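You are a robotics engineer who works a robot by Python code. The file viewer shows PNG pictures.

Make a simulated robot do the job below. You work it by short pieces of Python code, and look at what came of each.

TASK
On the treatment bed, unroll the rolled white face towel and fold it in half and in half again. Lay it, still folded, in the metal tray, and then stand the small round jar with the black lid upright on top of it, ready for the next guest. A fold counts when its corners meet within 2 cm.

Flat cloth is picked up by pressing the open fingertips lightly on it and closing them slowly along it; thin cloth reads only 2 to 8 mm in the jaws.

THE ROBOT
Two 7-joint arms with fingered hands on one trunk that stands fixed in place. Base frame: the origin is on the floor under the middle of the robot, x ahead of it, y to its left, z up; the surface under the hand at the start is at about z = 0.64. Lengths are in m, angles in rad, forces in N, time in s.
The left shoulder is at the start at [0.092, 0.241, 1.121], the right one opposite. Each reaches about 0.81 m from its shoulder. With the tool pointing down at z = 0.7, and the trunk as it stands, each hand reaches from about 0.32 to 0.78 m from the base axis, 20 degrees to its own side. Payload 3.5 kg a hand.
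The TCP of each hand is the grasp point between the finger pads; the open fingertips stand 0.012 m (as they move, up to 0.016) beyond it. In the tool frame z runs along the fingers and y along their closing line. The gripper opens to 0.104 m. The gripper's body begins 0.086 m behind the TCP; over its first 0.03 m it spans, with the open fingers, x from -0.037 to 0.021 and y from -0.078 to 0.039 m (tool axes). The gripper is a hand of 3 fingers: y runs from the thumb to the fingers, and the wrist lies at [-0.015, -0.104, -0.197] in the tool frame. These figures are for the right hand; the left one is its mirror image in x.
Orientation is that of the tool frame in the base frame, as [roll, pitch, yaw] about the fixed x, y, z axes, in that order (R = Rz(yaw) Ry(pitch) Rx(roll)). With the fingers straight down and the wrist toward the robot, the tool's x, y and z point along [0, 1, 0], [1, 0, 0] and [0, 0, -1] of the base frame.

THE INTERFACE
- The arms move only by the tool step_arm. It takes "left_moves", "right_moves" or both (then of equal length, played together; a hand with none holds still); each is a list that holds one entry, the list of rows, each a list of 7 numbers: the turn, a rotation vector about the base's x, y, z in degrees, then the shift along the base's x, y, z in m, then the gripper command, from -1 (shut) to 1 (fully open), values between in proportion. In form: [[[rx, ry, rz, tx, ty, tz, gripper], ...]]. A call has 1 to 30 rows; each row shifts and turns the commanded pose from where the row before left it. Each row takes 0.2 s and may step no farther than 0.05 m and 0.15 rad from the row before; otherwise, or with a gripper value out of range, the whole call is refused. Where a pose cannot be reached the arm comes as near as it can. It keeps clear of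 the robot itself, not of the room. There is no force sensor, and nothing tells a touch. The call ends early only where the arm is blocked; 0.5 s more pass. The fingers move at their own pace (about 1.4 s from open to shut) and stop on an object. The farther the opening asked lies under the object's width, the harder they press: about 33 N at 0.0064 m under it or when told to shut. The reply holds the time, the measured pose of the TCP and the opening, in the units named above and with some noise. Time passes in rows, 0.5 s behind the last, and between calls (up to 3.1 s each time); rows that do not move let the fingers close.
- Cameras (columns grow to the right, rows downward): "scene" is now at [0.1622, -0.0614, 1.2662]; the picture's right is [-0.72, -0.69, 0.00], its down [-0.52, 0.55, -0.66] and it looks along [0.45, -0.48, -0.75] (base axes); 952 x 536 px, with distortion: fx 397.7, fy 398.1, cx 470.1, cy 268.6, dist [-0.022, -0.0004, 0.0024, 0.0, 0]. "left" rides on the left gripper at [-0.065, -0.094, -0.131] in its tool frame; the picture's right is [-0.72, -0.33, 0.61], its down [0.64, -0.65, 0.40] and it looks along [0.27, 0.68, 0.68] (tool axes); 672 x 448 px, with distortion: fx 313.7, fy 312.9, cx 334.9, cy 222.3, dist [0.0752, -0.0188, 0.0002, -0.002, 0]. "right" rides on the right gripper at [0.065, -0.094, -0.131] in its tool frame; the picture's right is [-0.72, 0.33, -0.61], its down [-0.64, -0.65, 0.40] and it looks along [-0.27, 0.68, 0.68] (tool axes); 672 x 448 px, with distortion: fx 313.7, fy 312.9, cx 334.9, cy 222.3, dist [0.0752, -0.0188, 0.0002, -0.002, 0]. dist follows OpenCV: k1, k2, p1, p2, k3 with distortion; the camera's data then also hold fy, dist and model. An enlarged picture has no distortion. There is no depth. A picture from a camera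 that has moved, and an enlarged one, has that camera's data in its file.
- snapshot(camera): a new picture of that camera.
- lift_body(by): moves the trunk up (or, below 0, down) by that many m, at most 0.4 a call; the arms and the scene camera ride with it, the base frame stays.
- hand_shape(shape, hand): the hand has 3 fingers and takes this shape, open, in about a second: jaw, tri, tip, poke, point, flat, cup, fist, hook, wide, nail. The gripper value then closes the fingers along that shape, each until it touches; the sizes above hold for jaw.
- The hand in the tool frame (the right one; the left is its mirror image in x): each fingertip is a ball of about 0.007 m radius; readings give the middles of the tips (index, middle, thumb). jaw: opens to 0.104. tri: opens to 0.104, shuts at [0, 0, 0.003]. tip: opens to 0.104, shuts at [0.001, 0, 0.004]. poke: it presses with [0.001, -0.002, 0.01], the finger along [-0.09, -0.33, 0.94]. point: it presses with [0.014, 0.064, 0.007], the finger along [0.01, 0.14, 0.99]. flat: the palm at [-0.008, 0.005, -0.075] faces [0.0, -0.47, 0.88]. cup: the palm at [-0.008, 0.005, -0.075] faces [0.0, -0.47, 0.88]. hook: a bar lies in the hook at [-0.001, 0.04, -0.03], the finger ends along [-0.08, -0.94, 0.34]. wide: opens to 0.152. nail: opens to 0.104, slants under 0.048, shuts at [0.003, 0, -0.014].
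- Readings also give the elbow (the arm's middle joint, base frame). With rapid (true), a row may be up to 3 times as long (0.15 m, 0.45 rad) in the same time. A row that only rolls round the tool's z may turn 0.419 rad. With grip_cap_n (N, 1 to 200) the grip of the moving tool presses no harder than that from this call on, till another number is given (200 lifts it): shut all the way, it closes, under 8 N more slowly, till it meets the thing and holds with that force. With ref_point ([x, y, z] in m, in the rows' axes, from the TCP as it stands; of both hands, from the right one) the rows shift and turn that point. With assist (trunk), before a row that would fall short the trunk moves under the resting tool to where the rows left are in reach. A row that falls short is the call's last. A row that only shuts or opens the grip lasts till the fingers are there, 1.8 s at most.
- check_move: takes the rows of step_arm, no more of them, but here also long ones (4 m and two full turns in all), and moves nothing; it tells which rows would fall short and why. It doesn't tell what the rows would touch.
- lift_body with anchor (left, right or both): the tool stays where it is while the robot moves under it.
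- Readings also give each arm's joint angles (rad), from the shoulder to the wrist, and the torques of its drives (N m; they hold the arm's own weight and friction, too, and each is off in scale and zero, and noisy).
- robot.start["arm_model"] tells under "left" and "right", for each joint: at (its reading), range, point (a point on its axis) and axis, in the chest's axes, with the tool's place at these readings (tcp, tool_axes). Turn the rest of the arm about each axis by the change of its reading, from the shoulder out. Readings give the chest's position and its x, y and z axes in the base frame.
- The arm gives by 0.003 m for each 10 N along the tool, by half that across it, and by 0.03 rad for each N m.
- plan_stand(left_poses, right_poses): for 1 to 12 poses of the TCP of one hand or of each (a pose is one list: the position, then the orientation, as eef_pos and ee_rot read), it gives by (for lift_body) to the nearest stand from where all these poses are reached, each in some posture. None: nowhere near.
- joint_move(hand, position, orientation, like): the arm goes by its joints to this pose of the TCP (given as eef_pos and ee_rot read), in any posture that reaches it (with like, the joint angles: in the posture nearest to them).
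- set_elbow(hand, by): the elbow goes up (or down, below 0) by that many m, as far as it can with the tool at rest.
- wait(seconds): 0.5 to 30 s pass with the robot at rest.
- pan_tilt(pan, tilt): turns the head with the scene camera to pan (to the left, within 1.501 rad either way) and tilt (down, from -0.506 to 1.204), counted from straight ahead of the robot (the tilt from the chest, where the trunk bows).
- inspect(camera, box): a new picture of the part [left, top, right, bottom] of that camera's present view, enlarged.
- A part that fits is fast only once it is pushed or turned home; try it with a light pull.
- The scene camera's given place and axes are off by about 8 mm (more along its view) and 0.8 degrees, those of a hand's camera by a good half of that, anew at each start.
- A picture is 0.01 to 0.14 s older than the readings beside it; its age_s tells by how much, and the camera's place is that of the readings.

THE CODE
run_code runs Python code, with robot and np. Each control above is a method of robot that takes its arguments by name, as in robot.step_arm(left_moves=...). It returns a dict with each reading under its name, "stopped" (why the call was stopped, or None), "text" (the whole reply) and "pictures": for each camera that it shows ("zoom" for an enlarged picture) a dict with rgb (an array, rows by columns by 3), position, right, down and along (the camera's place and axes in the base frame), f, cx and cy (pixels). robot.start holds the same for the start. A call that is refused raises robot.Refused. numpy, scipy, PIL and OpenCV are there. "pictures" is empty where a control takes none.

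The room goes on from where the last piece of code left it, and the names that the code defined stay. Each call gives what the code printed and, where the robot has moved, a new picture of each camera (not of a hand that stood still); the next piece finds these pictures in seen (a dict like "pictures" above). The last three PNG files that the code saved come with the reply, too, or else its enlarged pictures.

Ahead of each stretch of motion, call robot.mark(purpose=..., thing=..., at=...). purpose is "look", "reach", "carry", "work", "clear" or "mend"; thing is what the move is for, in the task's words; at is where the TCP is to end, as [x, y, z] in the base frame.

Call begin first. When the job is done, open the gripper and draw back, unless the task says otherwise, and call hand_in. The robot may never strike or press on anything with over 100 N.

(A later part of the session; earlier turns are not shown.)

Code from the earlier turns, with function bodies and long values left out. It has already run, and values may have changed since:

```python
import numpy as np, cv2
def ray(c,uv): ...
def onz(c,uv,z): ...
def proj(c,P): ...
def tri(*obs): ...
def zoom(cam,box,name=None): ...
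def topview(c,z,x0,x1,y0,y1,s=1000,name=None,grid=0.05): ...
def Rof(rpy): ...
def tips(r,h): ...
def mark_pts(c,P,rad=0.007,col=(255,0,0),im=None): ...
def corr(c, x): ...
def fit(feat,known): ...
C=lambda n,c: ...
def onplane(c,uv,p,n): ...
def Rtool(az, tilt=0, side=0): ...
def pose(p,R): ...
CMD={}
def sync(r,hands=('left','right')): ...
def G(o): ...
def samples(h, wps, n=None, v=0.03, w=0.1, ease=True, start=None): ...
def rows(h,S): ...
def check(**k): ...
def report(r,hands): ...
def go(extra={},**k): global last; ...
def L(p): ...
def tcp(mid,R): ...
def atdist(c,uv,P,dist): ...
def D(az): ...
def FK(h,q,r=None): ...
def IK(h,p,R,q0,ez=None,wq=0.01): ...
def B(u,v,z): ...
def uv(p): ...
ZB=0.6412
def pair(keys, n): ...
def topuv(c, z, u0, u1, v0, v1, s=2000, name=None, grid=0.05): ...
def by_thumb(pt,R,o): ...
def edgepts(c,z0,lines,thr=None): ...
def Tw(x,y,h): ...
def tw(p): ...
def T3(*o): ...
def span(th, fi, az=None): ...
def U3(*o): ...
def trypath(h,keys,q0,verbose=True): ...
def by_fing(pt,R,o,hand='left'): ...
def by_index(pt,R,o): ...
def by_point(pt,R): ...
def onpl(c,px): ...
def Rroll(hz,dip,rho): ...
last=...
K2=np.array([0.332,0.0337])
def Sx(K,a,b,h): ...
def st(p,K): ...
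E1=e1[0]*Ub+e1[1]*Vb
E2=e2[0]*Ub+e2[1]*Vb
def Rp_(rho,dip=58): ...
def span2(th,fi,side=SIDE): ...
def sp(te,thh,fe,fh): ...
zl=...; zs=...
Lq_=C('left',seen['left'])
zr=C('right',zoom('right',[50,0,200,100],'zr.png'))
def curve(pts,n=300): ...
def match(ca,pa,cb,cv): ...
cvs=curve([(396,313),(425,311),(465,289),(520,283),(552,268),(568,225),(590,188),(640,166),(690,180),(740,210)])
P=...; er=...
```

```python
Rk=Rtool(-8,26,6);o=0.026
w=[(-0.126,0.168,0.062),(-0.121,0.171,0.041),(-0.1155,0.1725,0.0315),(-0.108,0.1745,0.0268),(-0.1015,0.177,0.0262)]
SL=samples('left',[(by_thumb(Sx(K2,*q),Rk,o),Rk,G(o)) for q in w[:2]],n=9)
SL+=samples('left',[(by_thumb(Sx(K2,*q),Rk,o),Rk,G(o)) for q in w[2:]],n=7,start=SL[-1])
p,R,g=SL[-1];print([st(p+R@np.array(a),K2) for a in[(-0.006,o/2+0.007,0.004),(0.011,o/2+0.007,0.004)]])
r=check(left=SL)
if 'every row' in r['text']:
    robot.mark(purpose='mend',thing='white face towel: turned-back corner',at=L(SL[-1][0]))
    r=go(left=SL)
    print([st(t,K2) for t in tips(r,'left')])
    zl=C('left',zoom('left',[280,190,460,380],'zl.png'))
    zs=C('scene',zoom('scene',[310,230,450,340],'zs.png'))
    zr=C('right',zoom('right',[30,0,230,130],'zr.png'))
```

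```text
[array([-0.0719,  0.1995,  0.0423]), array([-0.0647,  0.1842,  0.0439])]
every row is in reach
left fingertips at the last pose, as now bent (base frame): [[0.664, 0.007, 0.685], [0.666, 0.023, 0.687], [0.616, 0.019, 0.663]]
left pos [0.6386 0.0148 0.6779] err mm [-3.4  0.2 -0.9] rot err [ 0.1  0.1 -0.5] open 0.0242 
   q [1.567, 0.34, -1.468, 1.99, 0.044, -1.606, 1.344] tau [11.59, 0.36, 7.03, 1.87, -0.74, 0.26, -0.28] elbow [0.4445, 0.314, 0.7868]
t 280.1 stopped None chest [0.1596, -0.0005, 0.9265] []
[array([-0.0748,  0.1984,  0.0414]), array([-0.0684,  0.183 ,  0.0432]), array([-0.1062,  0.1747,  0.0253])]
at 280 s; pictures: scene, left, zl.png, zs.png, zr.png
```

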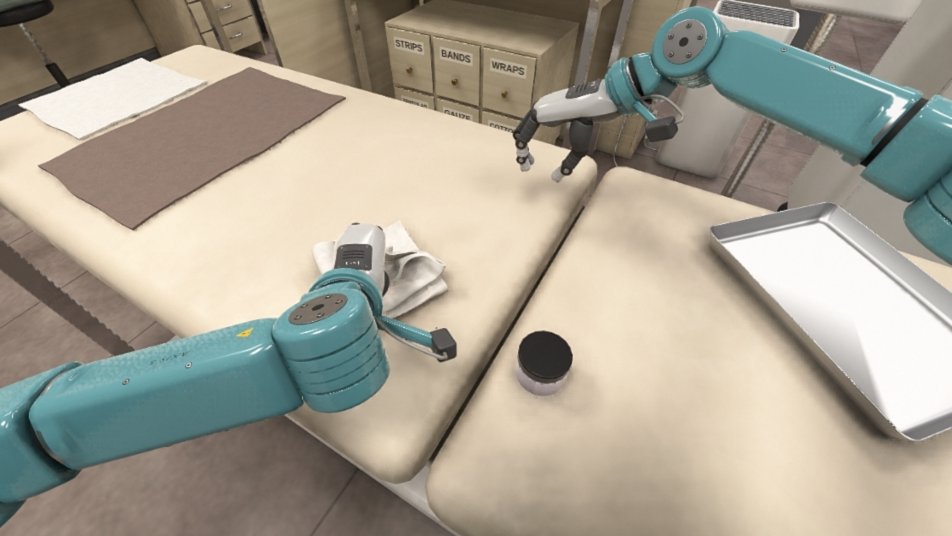

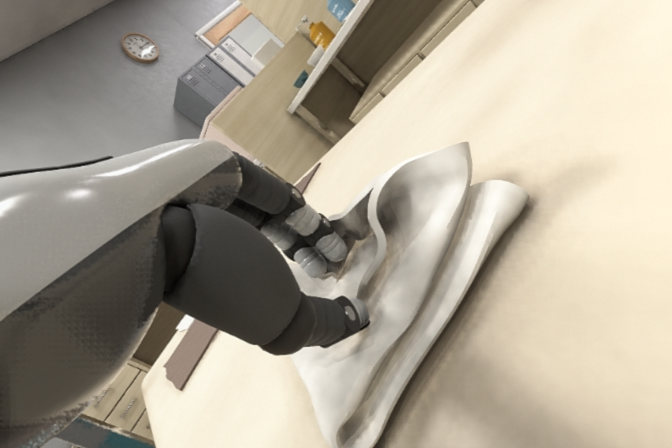

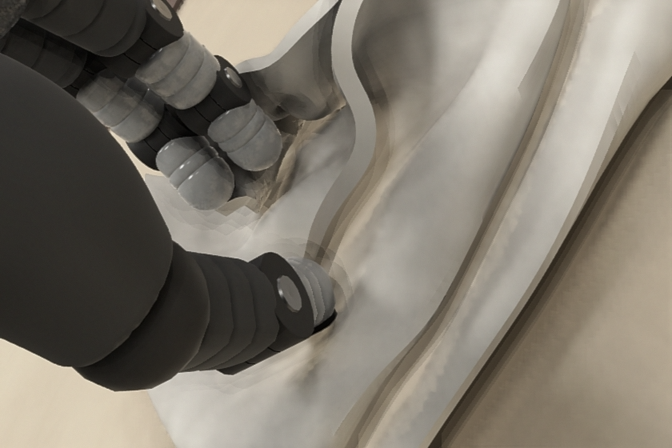

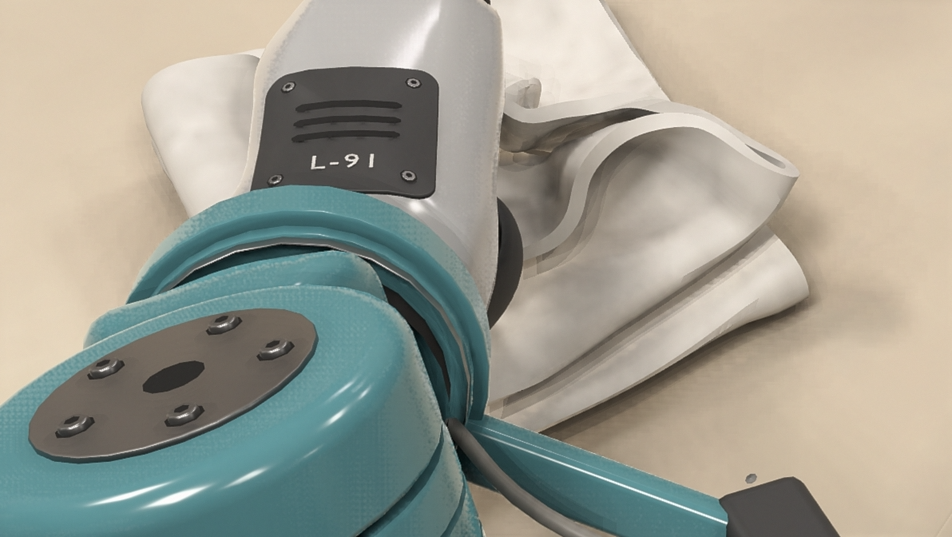

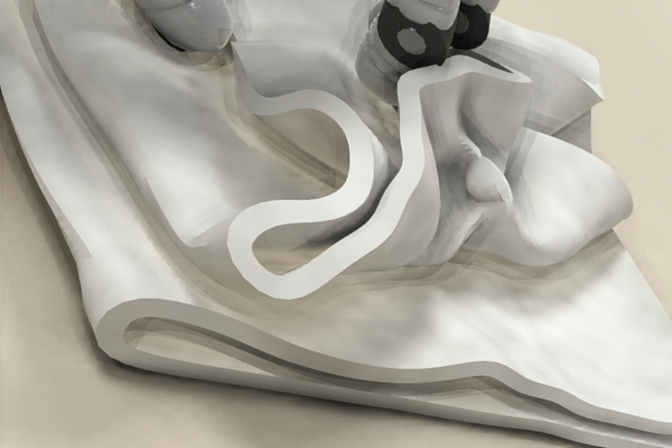

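```python
rs=robot.snapshot(camera='scene'); rl=robot.snapshot(camera='left'); rr=robot.snapshot(camera='right')
from PIL import Image
Image.fromarray(rs['pictures']['scene']['rgb']).save('s.png')
Image.fromarray(rl['pictures']['left']['rgb']).save('l.png')
Image.fromarray(rr['pictures']['right']['rgb']).save('r.png')
print(rs['text'])
```

```text
taken
at 280 s; pictures: s.png, l.png, r.png
```

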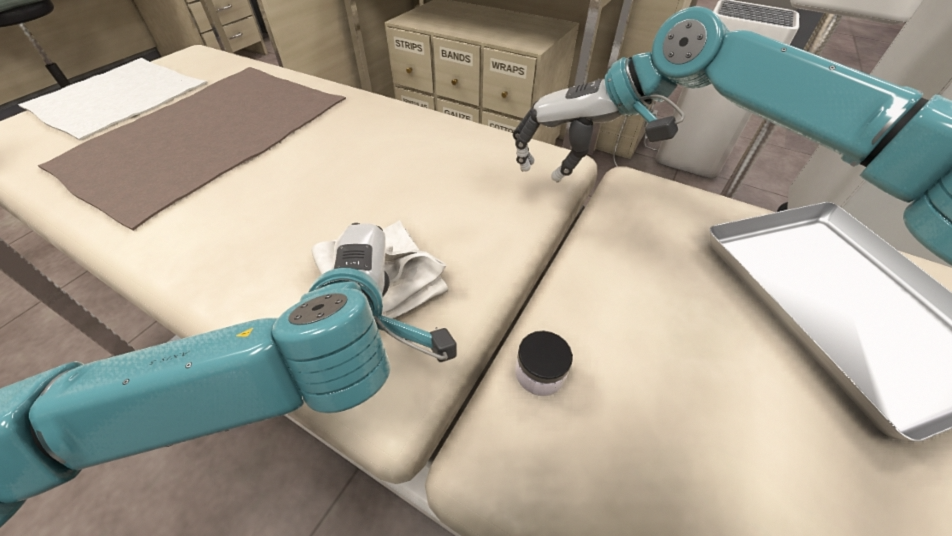

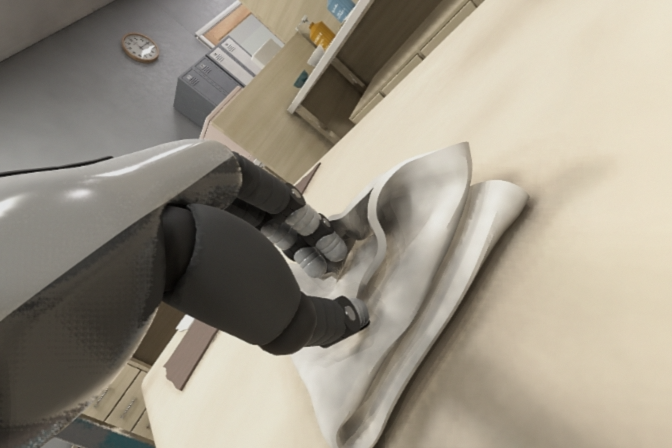

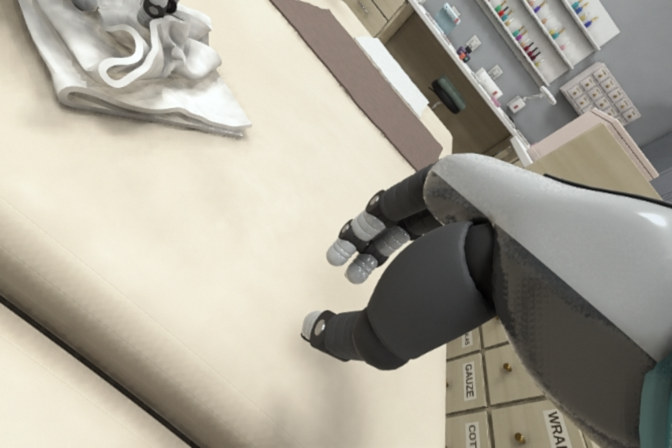

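```python
zl=zoom('left',[270,130,540,380],'zl.png'); zr=zoom('right',[0,0,270,160],'zr.png')
print(last.keys()); print(CMD['left'][0],CMD['left'][2])
print([st(p,K2) for p in tips(last,'left')])
```

```text
dict_keys(['stopped', 'text', 'clock', 'left_eef_pos', 'left_ee_rot', 'left_opening', 'left_shape', 'left_fingertips', 'left_joint angles', 'left_joint torques', 'left_elbow', 'right_eef_pos', 'right_ee_rot', 'right_opening', 'right_shape', 'right_fingertips', 'right_joint angles', 'right_joint torques', 'right_elbow', "left joints allow a turn about the tool's z of", 'trunk travel left (down, up)', 'chest position', 'chest axes', 'head pan, tilt', 'pictures'])
[0.642  0.0146 0.6788] -0.5
[array([-0.0748,  0.1984,  0.0414]), array([-0.0684,  0.183 ,  0.0432]), array([-0.1062,  0.1747,  0.0253])]
at 280 s; pictures: zl.png, zr.png
```

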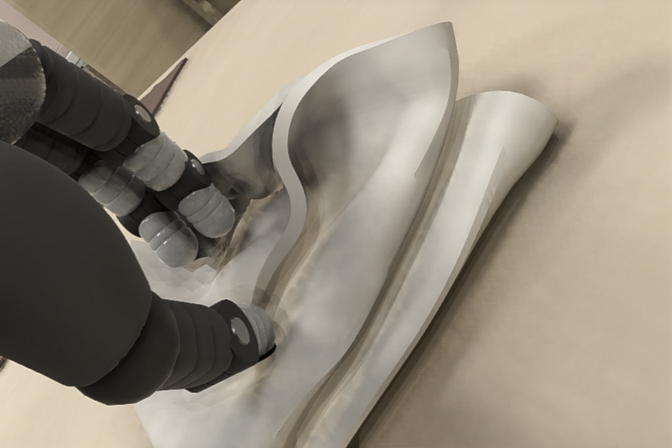

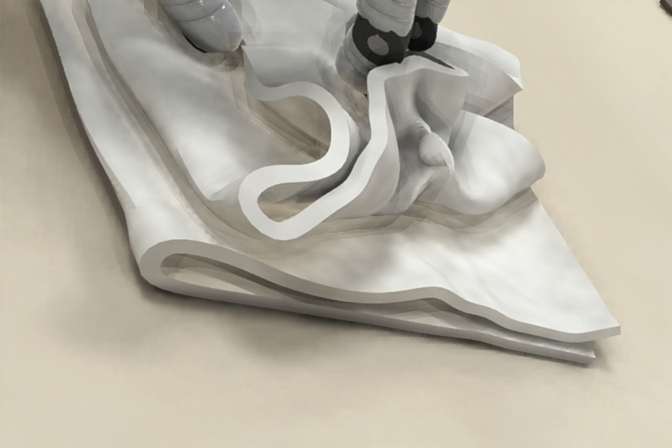

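```python
zl2=zoom('left',[300,230,420,370]); zr2=zoom('right',[50,0,170,80]); zs=zoom('scene',[330,210,460,320])
from PIL import ImageDraw
def mark(c,P,name,rad=0.007):
    im=Image.fromarray(c['rgb']).copy();d=ImageDraw.Draw(im)
    for p in P:
        q=proj(c,p)[0];w=(p-np.array(c['position']))@np.array(c['along']);r=rad*c['f']/w
        d.ellipse([q[0]-r,q[1]-r,q[0]+r,q[1]+r],outline=(255,0,0))
    im.save(name)
T=tips(last,'left')
cl=C('left',zl2);cr=C('right',zr2);cs=C('scene',zs)
mark(cl,T,'a.png');mark(cr,T,'b.png');mark(cs,T,'c.png')
```

```text
at 280 s; pictures: a.png, b.png, c.png
```

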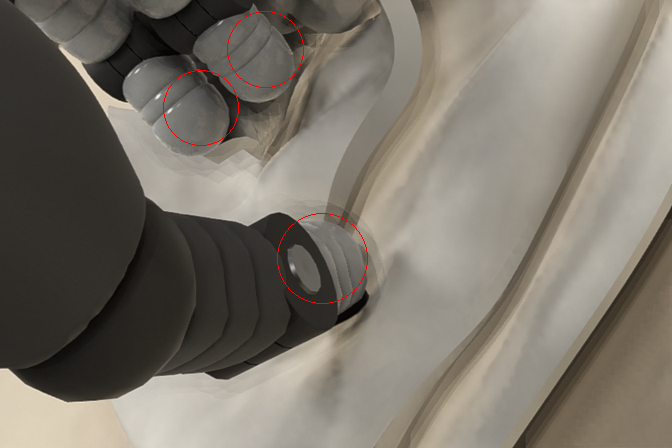

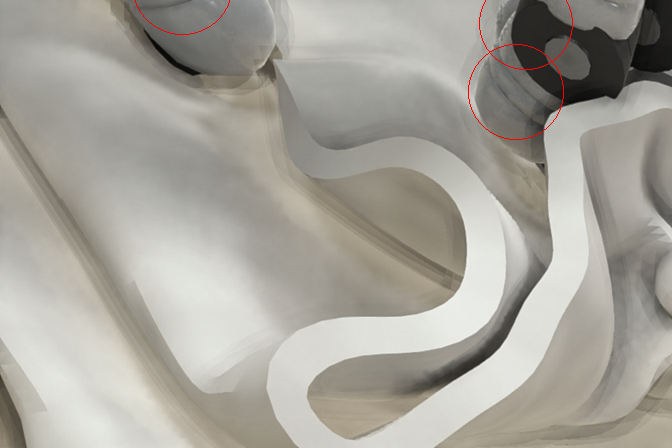

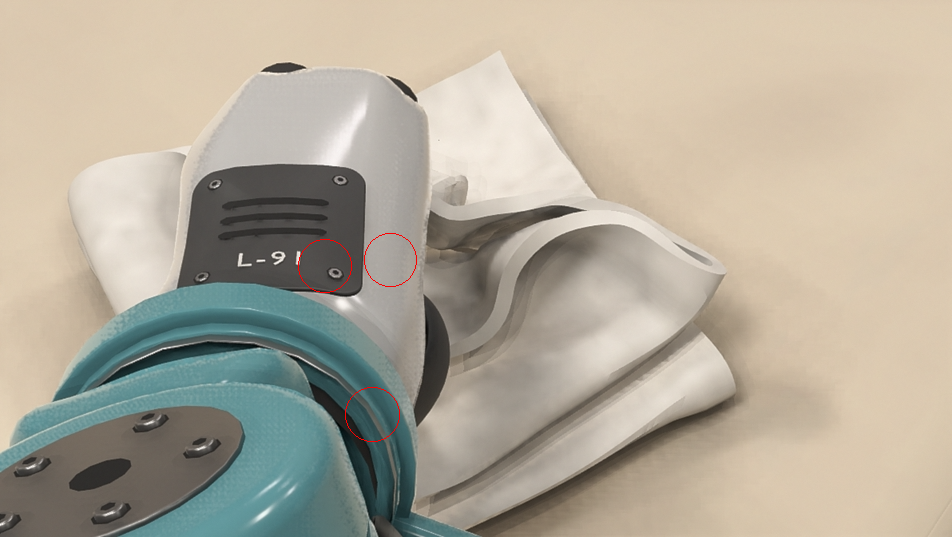

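```python
for n,c in [('l',cl),('r',cr)]:
    print(n,st(np.array(c['position']),K2),[np.round([c[k]@E1,c[k]@E2,c[k][2]],2) for k in ['right','down','along']])
for px in [(275,62),(286,110),(300,150),(322,165),(400,150),(460,185),(485,250),(430,70)]:
    print(px,[st(onz(cr,px,ZB+h),K2) for h in (0.025,0.03,0.035,0.04)])
for px in [(340,215),(345,185),(370,140),(400,90),(408,40)]:
    print('L',px,[st(onz(cl,px,ZB+h),K2) for h in (0.025,0.03,0.035,0.04)])
for px in [(452,350),(485,335),(500,300),(505,265),(540,232)]:
    print('S',px,[st(onz(cs,px,ZB+h),K2) for h in (0.025,0.03,0.035,0.04,0.05)])
```

```text
l [-0.2507  0.184   0.1031] [array([-0.3 ,  0.56, -0.77]), array([-0.06, -0.82, -0.58]), array([ 0.95,  0.13, -0.28])]
r [-0.2261  0.467   0.2053] [array([0.57, 0.49, 0.66]), array([-0.14,  0.85, -0.51]), array([ 0.81, -0.19, -0.55])]
(275, 62) [array([-0.0979,  0.185 ,  0.025 ]), array([-0.1015,  0.1928,  0.03  ]), array([-0.105 ,  0.2007,  0.035 ]), array([-0.1086,  0.2085,  0.04  ])]
(286, 110) [array([-0.0997,  0.1953,  0.025 ]), array([-0.1032,  0.2029,  0.03  ]), array([-0.1067,  0.2104,  0.035 ]), array([-0.1102,  0.2179,  0.04  ])]
(300, 150) [array([-0.1005,  0.2034,  0.025 ]), array([-0.104 ,  0.2107,  0.03  ]), array([-0.1074,  0.218 ,  0.035 ]), array([-0.1109,  0.2253,  0.04  ])]
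(322, 165) [array([-0.0983,  0.2053,  0.025 ]), array([-0.1019,  0.2125,  0.03  ]), array([-0.1054,  0.2198,  0.035 ]), array([-0.1089,  0.227 ,  0.04  ])]
(400, 150) [array([-0.0852,  0.1963,  0.025 ]), array([-0.0891,  0.2038,  0.03  ]), array([-0.093 ,  0.2113,  0.035 ]), array([-0.0969,  0.2188,  0.04  ])]
(460, 185) [array([-0.0782,  0.2002,  0.025 ]), array([-0.0823,  0.2076,  0.03  ]), array([-0.0864,  0.215 ,  0.035 ]), array([-0.0905,  0.2224,  0.04  ])]
(485, 250) [array([-0.0795,  0.2139,  0.025 ]), array([-0.0836,  0.2209,  0.03  ]), array([-0.0876,  0.2279,  0.035 ]), array([-0.0917,  0.2349,  0.04  ])]
(430, 70) [array([-0.0735,  0.1739,  0.025 ]), array([-0.0777,  0.182 ,  0.03  ]), array([-0.0819,  0.1901,  0.035 ]), array([-0.0862,  0.1983,  0.04  ])]
L (340, 215) [array([-0.1026,  0.1817,  0.025 ]), array([-0.1121,  0.1819,  0.03  ]), array([-0.1216,  0.182 ,  0.035 ]), array([-0.1311,  0.1821,  0.04  ])]
L (345, 185) [array([-0.0984,  0.1861,  0.025 ]), array([-0.1082,  0.186 ,  0.03  ]), array([-0.1179,  0.1859,  0.035 ]), array([-0.1277,  0.1857,  0.04  ])]
L (370, 140) [array([-0.0971,  0.1946,  0.025 ]), array([-0.1069,  0.1939,  0.03  ]), array([-0.1168,  0.1932,  0.035 ]), array([-0.1266,  0.1926,  0.04  ])]
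L (400, 90) [array([-0.0962,  0.2045,  0.025 ]), array([-0.1061,  0.2031,  0.03  ]), array([-0.116 ,  0.2018,  0.035 ]), array([-0.1259,  0.2005,  0.04  ])]
L (408, 40) [array([-0.0882,  0.2135,  0.025 ]), array([-0.0986,  0.2116,  0.03  ]), array([-0.109 ,  0.2098,  0.035 ]), array([-0.1194,  0.2079,  0.04  ])]
S (452, 350) [array([-0.0985,  0.2017,  0.025 ]), array([-0.1026,  0.2004,  0.03  ]), array([-0.1068,  0.1991,  0.035 ]), array([-0.1109,  0.1978,  0.04  ]), array([-0.1191,  0.1953,  0.05  ])]
S (485, 335) [array([-0.0989,  0.2114,  0.025 ]), array([-0.103,  0.21 ,  0.03 ]), array([-0.1072,  0.2086,  0.035 ]), array([-0.1113,  0.2072,  0.04  ]), array([-0.1195,  0.2043,  0.05  ])]
S (500, 300) [array([-0.0902,  0.2206,  0.025 ]), array([-0.0944,  0.2191,  0.03  ]), array([-0.0987,  0.2176,  0.035 ]), array([-0.1029,  0.2161,  0.04  ]), array([-0.1113,  0.213 ,  0.05  ])]
S (505, 265) [array([-0.0796,  0.2279,  0.025 ]), array([-0.084 ,  0.2263,  0.03  ]), array([-0.0883,  0.2247,  0.035 ]), array([-0.0927,  0.2231,  0.04  ]), array([-0.1014,  0.2198,  0.05  ])]
S (540, 232) [array([-0.0742,  0.242 ,  0.025 ]), array([-0.0786,  0.2402,  0.03  ]), array([-0.0831,  0.2384,  0.035 ]), array([-0.0875,  0.2366,  0.04  ]), array([-0.0963,  0.233 ,  0.05  ])]
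at 280 s; pictures: none, as the robot has not moved
```

```python
cL=C('left',zl);cR=C('right',zr)
# centre line of layer-4 edge
eL=curve([(258,300),(262,282),(275,255),(293,228),(298,200),(288,170),(280,145),(284,115),(300,90),(330,68),(380,45)])
for px in [(280,80),(290,125),(303,155),(322,165),(360,160),(400,152),(440,168),(470,205),(485,250),(478,295),(450,322),(390,335),(320,345),(288,385)]:
    P,er=match(cr,px,cL,eL);print(px,st(P,K2),er,proj(cL,P)[0].round())
eS=curve([(452,352),(480,340),(495,315),(500,280),(515,250),(540,230),(580,217),(625,220),(660,238),(690,262),(715,270)])
print()
for px in [(303,155),(322,165),(360,160),(400,152),(440,168),(470,205),(485,250),(478,295),(450,322),(390,335),(320,345),(288,385)]:
    P,er=match(cr,px,cs,eS);print(px,st(P,K2),er,proj(cs,P)[0].round())
```

```text
(280, 80) [-0.1001  0.1924  0.0274] [0.0, 0.0] [271. 263.]
(290, 125) [-0.1201  0.2409  0.0535] [0.0, 0.0] [331.  67.]
(303, 155) [-0.1191  0.2434  0.0519] [0.0, 0.0] [339.  64.]
(322, 165) [-0.1171  0.2438  0.0515] [0.0, 0.0] [337.  65.]
(360, 160) [-0.0909  0.1988  0.0232] [0.0, 0.0] [281. 246.]
(400, 152) [-0.097   0.2191  0.0399] [0.0, 0.0] [286. 163.]
(440, 168) [-0.0934  0.222   0.0413] [0.0, 0.0] [282. 152.]
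(470, 205) [-0.0881  0.2218  0.037 ] [0.0, 0.0] [285. 160.]
(485, 250) [-0.0687  0.1953  0.0118] [0.0, 0.0] [273. 260.]
(478, 295) [-0.0998  0.2512  0.0449] [0.0, 0.0] [336.  65.]
(450, 322) [-0.1042  0.2556  0.043 ] [0.0, 0.0] [357.  56.]
(390, 335) [-0.1119  0.259   0.0419] [0.0002, 0.0002] [381.  45.]
(320, 345) [-0.1171  0.2582  0.0409] [0.0035, 0.0035] [393.  47.]
(288, 385) [-0.1185  0.2596  0.0385] [0.0066, 0.0066] [405.  48.]

(303, 155) [-0.1242  0.254   0.0591] [0.0, 0.0] [661. 239.]
(322, 165) [-0.101   0.2108  0.0288] [0.0, 0.0] [485. 332.]
(360, 160) [-0.0996  0.216   0.0348] [0.0, 0.0] [496. 305.]
(400, 152) [-0.1122  0.2482  0.0593] [0.0, 0.0] [617. 219.]
(440, 168) [-0.0944  0.2239  0.0426] [0.0, 0.0] [510. 261.]
(470, 205) [-0.0907  0.2265  0.0402] [0.0, 0.0] [513. 254.]
(485, 250) [-0.0869  0.2267  0.0341] [0.0, 0.0] [510. 261.]
(478, 295) [-0.0839  0.2239  0.0245] [0.0, 0.0] [500. 282.]
(450, 322) [-0.0845  0.2214  0.0168] [0.0, 0.0] [496. 305.]
(390, 335) [-0.113   0.261   0.0433] [0.0, 0.0] [666. 242.]
(320, 345) [-0.121   0.2634  0.0415] [0.0, 0.0] [689. 261.]
(288, 385) [-0.1252  0.2683  0.0388] [0.0, 0.0] [714. 270.]
at 280 s; pictures: none, as the robot has not moved
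```

```python
zr3=zoom('right',[90,0,230,100],'a.png');zl3=zoom('left',[310,160,430,280],'b.png');zs3=zoom('scene',[375,225,445,290],'c.png')
```

```text
at 280 s; pictures: a.png, b.png, c.png
```

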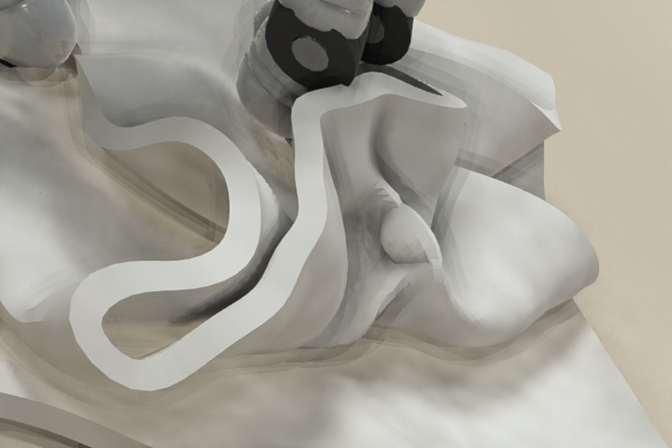

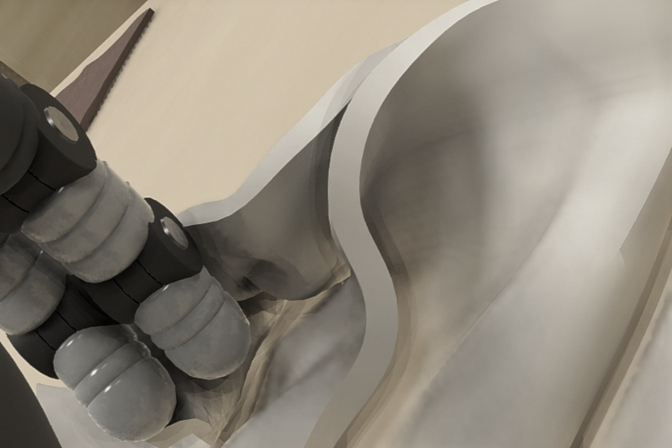

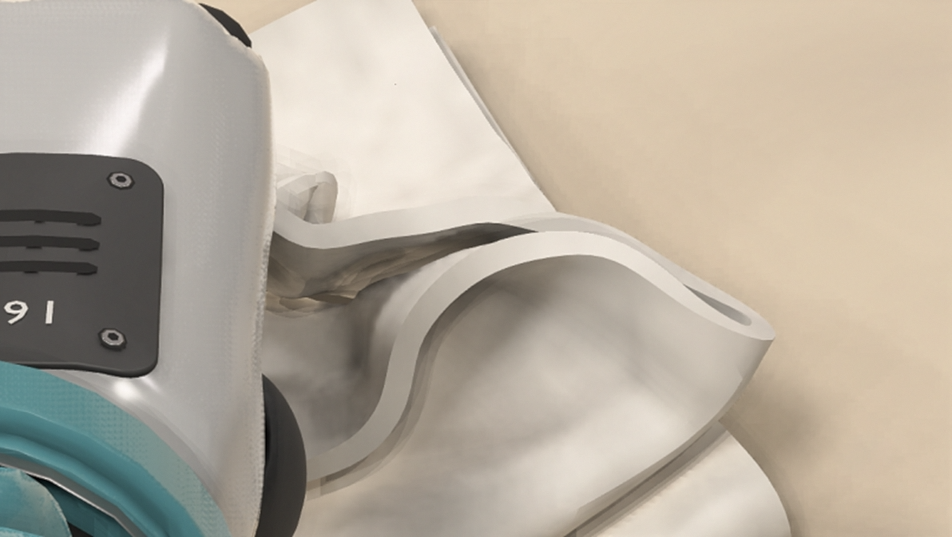

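```python
cr3=C('right',zr3);cl3=C('left',zl3);cs3=C('scene',zs3)
print('kink',[ (st(P,K2),er) for P,er in [tri((cr3,(308,108)),(cs3,(310,237)),(cl3,(228,210))),tri((cr3,(308,108)),(cs3,(310,237))),tri((cr3,(308,108)),(cl3,(228,210)))]])
print('knot',[ (st(P,K2),er) for P,er in [tri((cr3,(405,232)),(cs3,(318,190)))]])
eS3=curve([(275,215),(310,237),(350,232),(420,218),(480,208),(540,213)])
for px in [(308,108),(310,150),(312,200),(295,255),(262,300)]:
    P,er=match(cr3,px,cs3,eS3);print(px,st(P,K2),er,proj(cs3,P)[0].round(),proj(cl3,P)[0].round())
eS4=curve([(310,475),(360,445),(395,400),(403,350),(425,305),(470,265)])
for px in [(110,135),(150,135),(190,130),(225,160),(243,205)]:
    P,er=match(cr3,px,cs3,eS4);print(px,st(P,K2),er,proj(cs3,P)[0].round(),proj(cl3,P)[0].round())
for h in (0.045,0.05,0.055,0.06): print('K4',st(onz(cr3,(465,103),ZB+h),K2))
```

```text
kink [(array([-0.0769,  0.2152,  0.0501]), [0.0008, 0.0018, 0.0023]), (array([-0.0777,  0.2169,  0.0504]), [0.0002, 0.0002]), (array([-0.0758,  0.2136,  0.0494]), [0.0011, 0.0011])]
knot [(array([-0.0586,  0.2264,  0.0388]), [0.0006, 0.0006])]
(308, 108) [-0.0783  0.2178  0.0508] [0.0, 0.0] [317. 236.] [248. 185.]
(310, 150) [-0.0816  0.2283  0.05  ] [0.0, 0.0] [388. 225.] [298. 134.]
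(312, 200) [-0.0859  0.2411  0.0494] [0.0, 0.0] [473. 210.] [357.  68.]
(295, 255) [-0.0904  0.2508  0.0457] [0.0007, 0.0007] [542. 217.] [423.  30.]
(262, 300) [-0.0901  0.2522  0.0394] [0.0049, 0.0049] [553. 240.] [457.  48.]
(110, 135) [-0.1015  0.2103  0.0291] [0.0, 0.0] [364. 439.] [391. 321.]
(150, 135) [-0.1     0.2183  0.0368] [0.0, 0.0] [398. 379.] [377. 243.]
(190, 130) [-0.0974  0.2235  0.0434] [0.0, 0.0] [414. 326.] [355. 186.]
(225, 160) [-0.0938  0.2289  0.0435] [0.0, 0.0] [433. 297.] [364. 155.]
(243, 205) [-0.0885  0.2289  0.0361] [0.0, 0.0] [423. 309.] [385. 184.]
K4 [-0.033   0.1879  0.045 ]
K4 [-0.0391  0.1966  0.05  ]
K4 [-0.0451  0.2053  0.055 ]
K4 [-0.0511  0.214   0.06  ]
at 280 s; pictures: none, as the robot has not moved
```

```python
def TH(a,b,h,R,o): return (by_thumb(Sx(K2,a,b,h),R,o),R,G(o))
Ra=Rtool(10,32,6);Rb=Rtool(20,35,6);Rc=Rtool(10,35,6)
W=[TH(-0.112,0.196,0.034,Ra,0.022),TH(-0.112,0.223,0.0315,Rb,0.020),TH(-0.097,0.224,0.030,Rb,0.016)]
S=samples('left',W,n=12)
r=check(left=S)
print(trypath('left',[(p,R) for p,R,g in S],np.array(last['left_joint angles'])))
for p,R,g in W:
    cam=p+R@np.array([-0.065,-0.094,-0.131]);wr=p+R@np.array([0.015,-0.104,-0.197]);print('cam',cam,'wrist',wr)
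```

```text
every row is in reach
left fingertips at the last pose, as now bent (base frame): [[0.673, -0.02, 0.689], [0.666, -0.004, 0.69], [0.639, -0.026, 0.667]]
    [ 1.57  0.33 -1.46  1.98  0.04 -1.62  1.35] err 0.0000 0.0 elbow [0.44 0.31 0.79] wrist [0.461 0.032 0.811]
    [ 1.56  0.3  -1.47  1.97  0.01 -1.67  1.37] err 0.0000 0.0 elbow [0.44 0.3  0.79] wrist [0.457 0.024 0.81 ]
    [ 1.56  0.27 -1.48  1.95 -0.02 -1.74  1.39] err 0.0000 0.0 elbow [0.44 0.29 0.78] wrist [0.453 0.013 0.809]
    [ 1.56  0.22 -1.48  1.93 -0.05 -1.8   1.42] err 0.0000 0.0 elbow [0.45 0.28 0.78] wrist [ 0.449 -0.     0.807]
    [ 1.55  0.18 -1.49  1.89 -0.08 -1.86  1.44] err 0.0000 0.0 elbow [0.45 0.26 0.78] wrist [ 0.447 -0.014  0.805]
    [ 1.55  0.13 -1.5   1.84 -0.1  -1.91  1.46] err 0.0000 0.0 elbow [0.45 0.25 0.78] wrist [ 0.446 -0.028  0.803]
    [ 1.55  0.08 -1.5   1.79 -0.13 -1.95  1.48] err 0.0000 0.0 elbow [0.45 0.24 0.78] wrist [ 0.446 -0.043  0.799]
    [ 1.54  0.02 -1.51  1.72 -0.15 -1.99  1.5 ] err 0.0000 0.0 elbow [0.45 0.22 0.78] wrist [ 0.448 -0.061  0.796]
    [ 1.46 -0.05 -1.43  1.63 -0.28 -2.    1.43] err 0.0000 0.0 elbow [0.43 0.2  0.76] wrist [ 0.451 -0.082  0.792]
    [ 1.42 -0.11 -1.39  1.54 -0.37 -2.    1.41] err 0.0000 0.0 elbow [0.42 0.18 0.75] wrist [ 0.457 -0.098  0.788]
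    [ 1.42 -0.11 -1.38  1.51 -0.37 -1.97  1.41] err 0.0000 0.0 elbow [0.42 0.18 0.75] wrist [ 0.466 -0.097  0.785]
    [ 1.43 -0.11 -1.38  1.49 -0.37 -1.96  1.41] err 0.0000 0.0 elbow [0.42 0.18 0.75] wrist [ 0.471 -0.095  0.784]
[(array([ 1.5679,  0.3277, -1.465 ,  1.9769,  0.0352, -1.6223,  1.3535]), np.float64(9.31392158291767e-08), np.float64(5.625496607591633e-05)), (array([ 1.5646,  0.304 , -1.4691,  1.9709,  0.0128, -1.6709,  1.371 ]), np.float64(2.1976196417404228e-07), np.float64(0.00013219634280804978)), (array([ 1.5604,  0.2655, -1.4754,  1.9532, -0.0186, -1.7373,  1.3949]), np.float64(3.055653920069908e-07), np.float64(0.00018698729500698277)), (array([ 1.5567,  0.2227, -1.4822,  1.9251, -0.0488, -1.7991,  1.418 ]), np.float64(3.0428398273319465e-07), np.float64(0.0001854173407658138)), (array([ 1.5532,  0.1773, -1.4889,  1.8882, -0.0774, -1.8553,  1.4403]), np.float64(3.0840977243463104e-07), np.float64(0.000181835209744424)), (array([ 1.5497,  0.1306, -1.4956,  1.8435, -0.1045, -1.9058,  1.4624]), np.float64(3.211586058574487e-07), np.float64(0.00017944413097232864)), (array([ 1.5459,  0.0829, -1.502 ,  1.7921, -0.1298, -1.9512,  1.4844]), np.float64(3.4161228677952557e-07), np.float64(0.00017884960988400858)), (array([ 1.5435,  0.0218, -1.5077,  1.7179, -0.1513, -1.9897,  1.5041]), np.float64(4.808267234927044e-07), np.float64(0.00021110752959992786)), (array([ 1.4629, -0.053 , -1.4347,  1.6252, -0.2832, -1.9971,  1.4337]), np.float64(4.7306763649767125e-06), np.float64(0.0016073412520996113)), (array([ 1.4182, -0.1132, -1.3907,  1.5374, -0.3724, -1.9971,  1.4064]), np.float64(2.0522528621899727e-06), np.float64(0.0007967894665182033)), (array([ 1.4226, -0.1139, -1.3839,  1.5057, -0.3693, -1.9733,  1.4131]), np.float64(2.65567732571277e-07), np.float64(3.320017279186769e-05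)), (array([ 1.4253, -0.1099, -1.3794,  1.4929, -0.3655, -1.9566,  1.415 ]), np.float64(1.251391949848068e-07), np.float64(6.72099660508886e-06))]
cam [ 0.5064 -0.1045  0.7422] wrist [ 0.4468 -0.0412  0.7996]
cam [ 0.531  -0.1498  0.7321] wrist [ 0.4586 -0.0989  0.787 ]
cam [ 0.5439 -0.1462  0.7295] wrist [ 0.4715 -0.0952  0.7844]
at 280 s; pictures: scene
```

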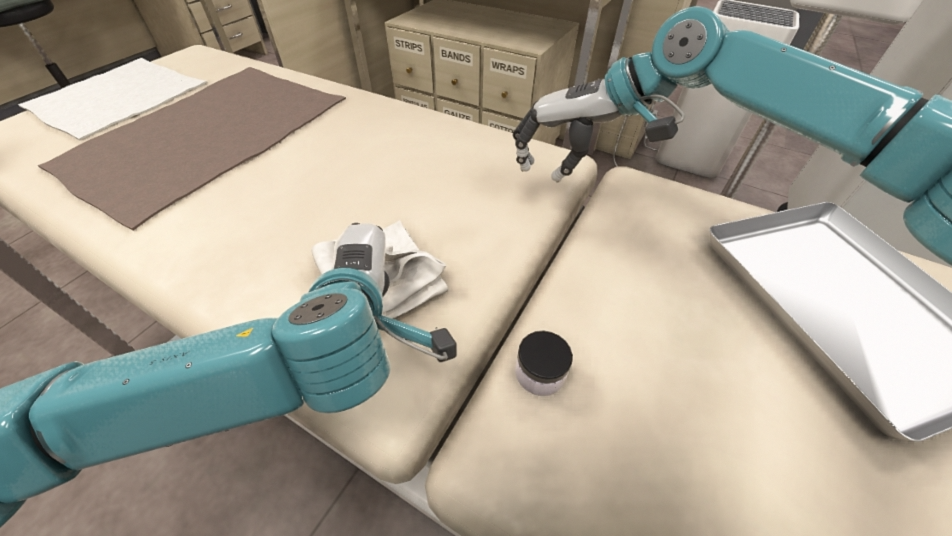

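```python
Ra=Rtool(6,30,6);Rb=Rtool(14,33,6)
W=[TH(-0.112,0.196,0.034,Ra,0.022),TH(-0.111,0.224,0.0315,Rb,0.020),TH(-0.096,0.225,0.030,Rb,0.016)]
S=samples('left',W,n=12)
robot.mark(purpose='mend',thing='turned-back corner of the towel',at=list(map(float,W[-1][0])))
r=go(left=S)
print([st(p,K2) for p in tips(last,'left')])
zl=zoom('left',[270,130,540,380],'a.png'); zr=zoom('right',[30,0,230,130],'b.png')
```

```text
left pos [ 0.6549 -0.022   0.6804] err mm [-3.1  1.6 -1.5] rot err [ 0.1 -0.1 -0.3] open 0.0144 
   q [1.545, -0.024, -1.497, 1.6, -0.152, -1.922, 1.506] tau [11.23, -2.17, 6.19, 2.39, -0.79, 0.07, -0.24] elbow [0.445, 0.2058, 0.7781]
t 283.0 stopped None chest [0.1602, -0.0, 0.9262] []
[array([-0.0784,  0.2315,  0.0413]), array([-0.0752,  0.2144,  0.0438]), array([-0.095 ,  0.224 ,  0.0332])]
at 284 s; pictures: scene, left, a.png, b.png
```

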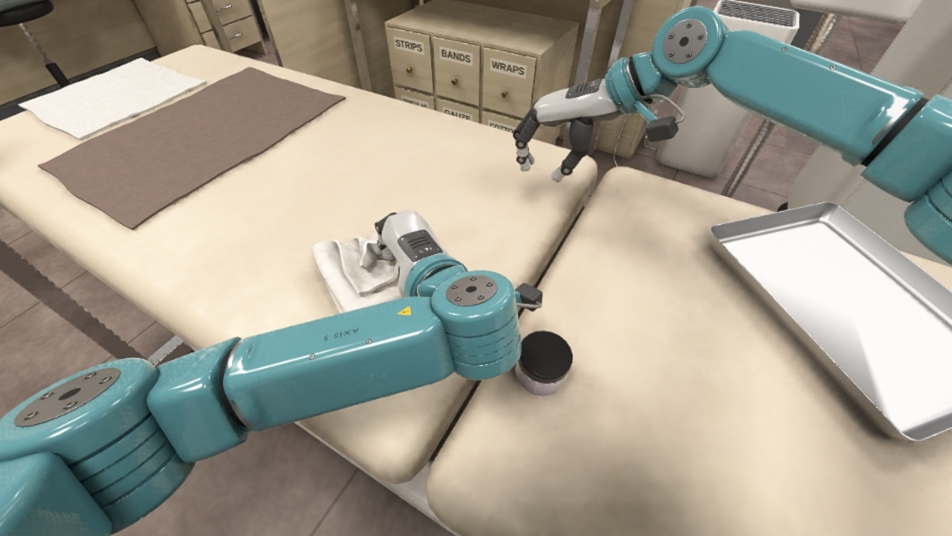

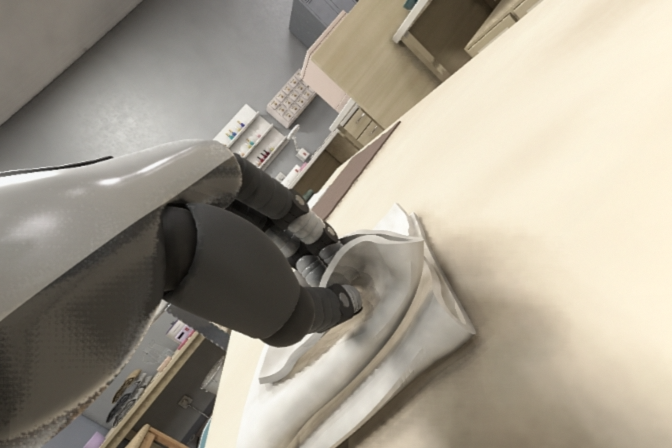

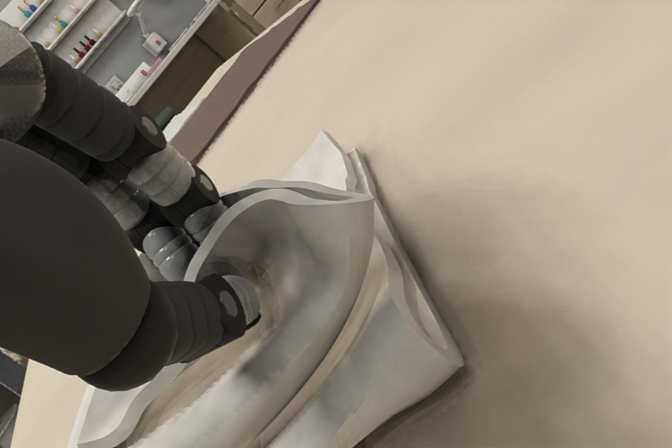

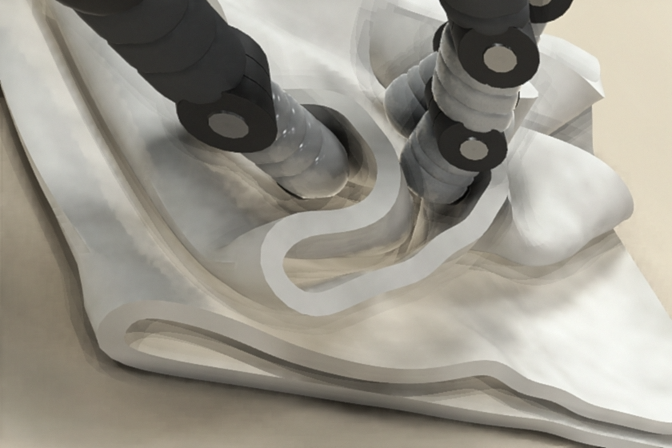

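```python
zl2=zoom('left',[230,260,400,400],'a.png'); zs2=zoom('scene',[305,205,435,320],'b.png'); zr2=zoom('right',[50,0,170,80],'c.png')
```

```text
at 284 s; pictures: a.png, b.png, c.png
```

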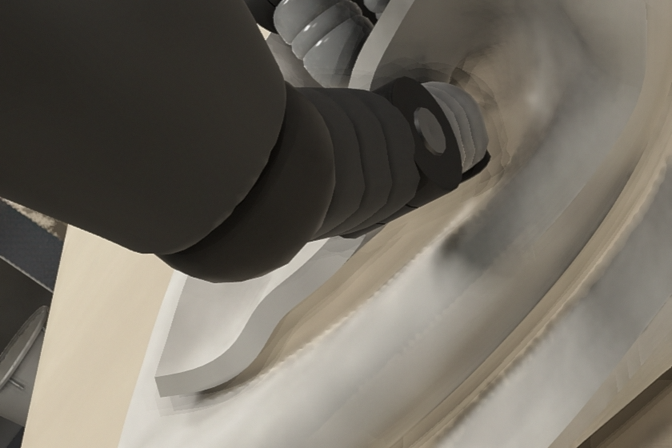

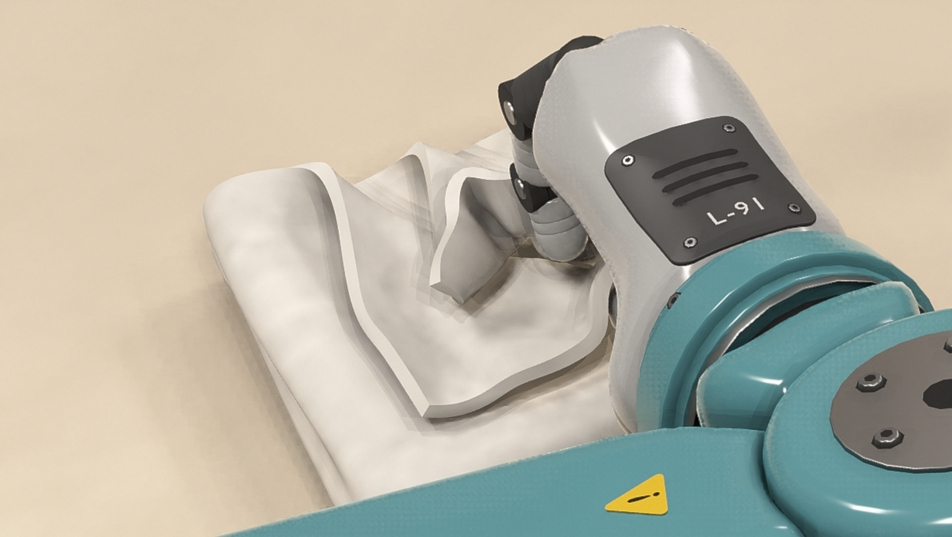

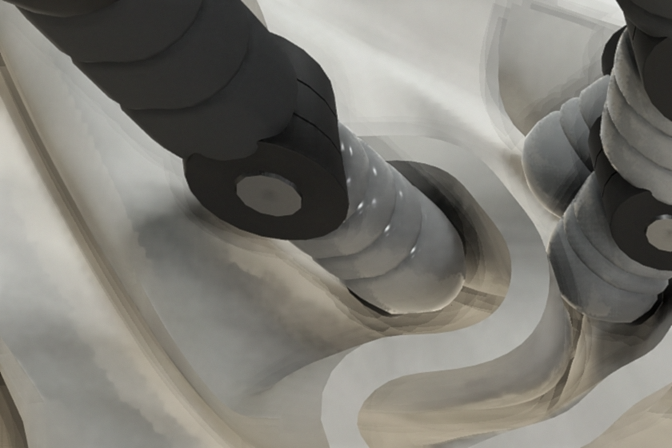

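```python
cl=C('left',zl2);cs=C('scene',zs2);cr=C('right',zr2)
P,er=tri((cl,(158,387)),(cs,(427,411)));print('K2',st(P,K2),er)
for px in [(435,286),(460,300),(510,262),(458,185),(505,172),(355,300),(325,168),(420,148)]:
    print(px,[st(onz(cs,px,ZB+h),K2) for h in (0.03,0.035,0.04,0.05)])
eL=curve([(158,387),(200,378),(240,350),(270,310),(310,275),(350,240)])
for px in [(470,407),(520,378),(580,350),(598,310)]:
    P,er=match(cs,px,cl,eL);print(px,st(P,K2),er)
```

```text
K2 [-0.1042  0.1587  0.0368] [0.0011, 0.0011]
(435, 286) [array([-0.0569,  0.1812,  0.03  ]), array([-0.0616,  0.1802,  0.035 ]), array([-0.0663,  0.1791,  0.04  ]), array([-0.0757,  0.177 ,  0.05  ])]
(460, 300) [array([-0.0659,  0.1848,  0.03  ]), array([-0.0705,  0.1837,  0.035 ]), array([-0.0751,  0.1826,  0.04  ]), array([-0.0842,  0.1804,  0.05  ])]
(510, 262) [array([-0.0608,  0.2029,  0.03  ]), array([-0.0654,  0.2015,  0.035 ]), array([-0.0701,  0.2002,  0.04  ]), array([-0.0794,  0.1976,  0.05  ])]
(458, 185) [array([-0.0235,  0.2041,  0.03  ]), array([-0.0286,  0.2027,  0.035 ]), array([-0.0338,  0.2014,  0.04  ]), array([-0.044 ,  0.1987,  0.05  ])]
(505, 172) [array([-0.0266,  0.218 ,  0.03  ]), array([-0.0317,  0.2165,  0.035 ]), array([-0.0367,  0.215 ,  0.04  ]), array([-0.0469,  0.212 ,  0.05  ])]
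(355, 300) [array([-0.0489,  0.1604,  0.03  ]), array([-0.0537,  0.1596,  0.035 ]), array([-0.0585,  0.1588,  0.04  ]), array([-0.0681,  0.1573,  0.05  ])]
(325, 168) [array([0.0062, 0.1743, 0.03  ]), array([0.0006, 0.1733, 0.035 ]), array([-0.0049,  0.1724,  0.04  ]), array([-0.0159,  0.1704,  0.05  ])]
(420, 148) [array([-0.0023,  0.2014,  0.03  ]), array([-0.0077,  0.2001,  0.035 ]), array([-0.0131,  0.1988,  0.04  ]), array([-0.0239,  0.1962,  0.05  ])]
(470, 407) [-0.1022  0.1705  0.0294] [0.0, 0.0]
(520, 378) [-0.101   0.186   0.0296] [0.0, 0.0]
(580, 350) [-0.1047  0.2025  0.0315] [0.0015, 0.0015]
(598, 310) [-0.1056  0.2079  0.0369] [0.0072, 0.0072]
at 284 s; pictures: none, as the robot has not moved
```

```python
W=[TH(-0.0915,0.208,0.0305,Rtool(5,33,6),0.016),TH(-0.0895,0.185,0.031,Rtool(-5,33,6),0.016)]
S=samples('left',W,n=9)
robot.mark(purpose='mend',thing='turned-back corner of the towel',at=list(map(float,W[-1][0])))
r=go(left=S)
print([st(p,K2) for p in tips(last,'left')])
zl=zoom('left',[230,190,470,400],'a.png'); zr=zoom('right',[30,0,230,130],'b.png');zs2=zoom('scene',[305,205,465,330],'c.png')
```

```text
left pos [0.6483 0.0126 0.6813] err mm [-2.2 -0.  -1.6] rot err [ 0.3  0.4 -0.2] open 0.0145 
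   q [1.569, 0.307, -1.538, 1.957, -0.101, -1.644, 1.433] tau [10.9, 0.06, 6.61, 2.18, -0.77, 0.15, -0.27] elbow [0.4466, 0.303, 0.7867]
t 285.7 stopped None chest [0.1591, 0.0003, 0.9265] []
[array([-0.073 ,  0.1995,  0.0434]), array([-0.0649,  0.1849,  0.0452]), array([-0.0912,  0.1837,  0.0317])]
at 286 s; pictures: scene, left, a.png, b.png, c.png
```

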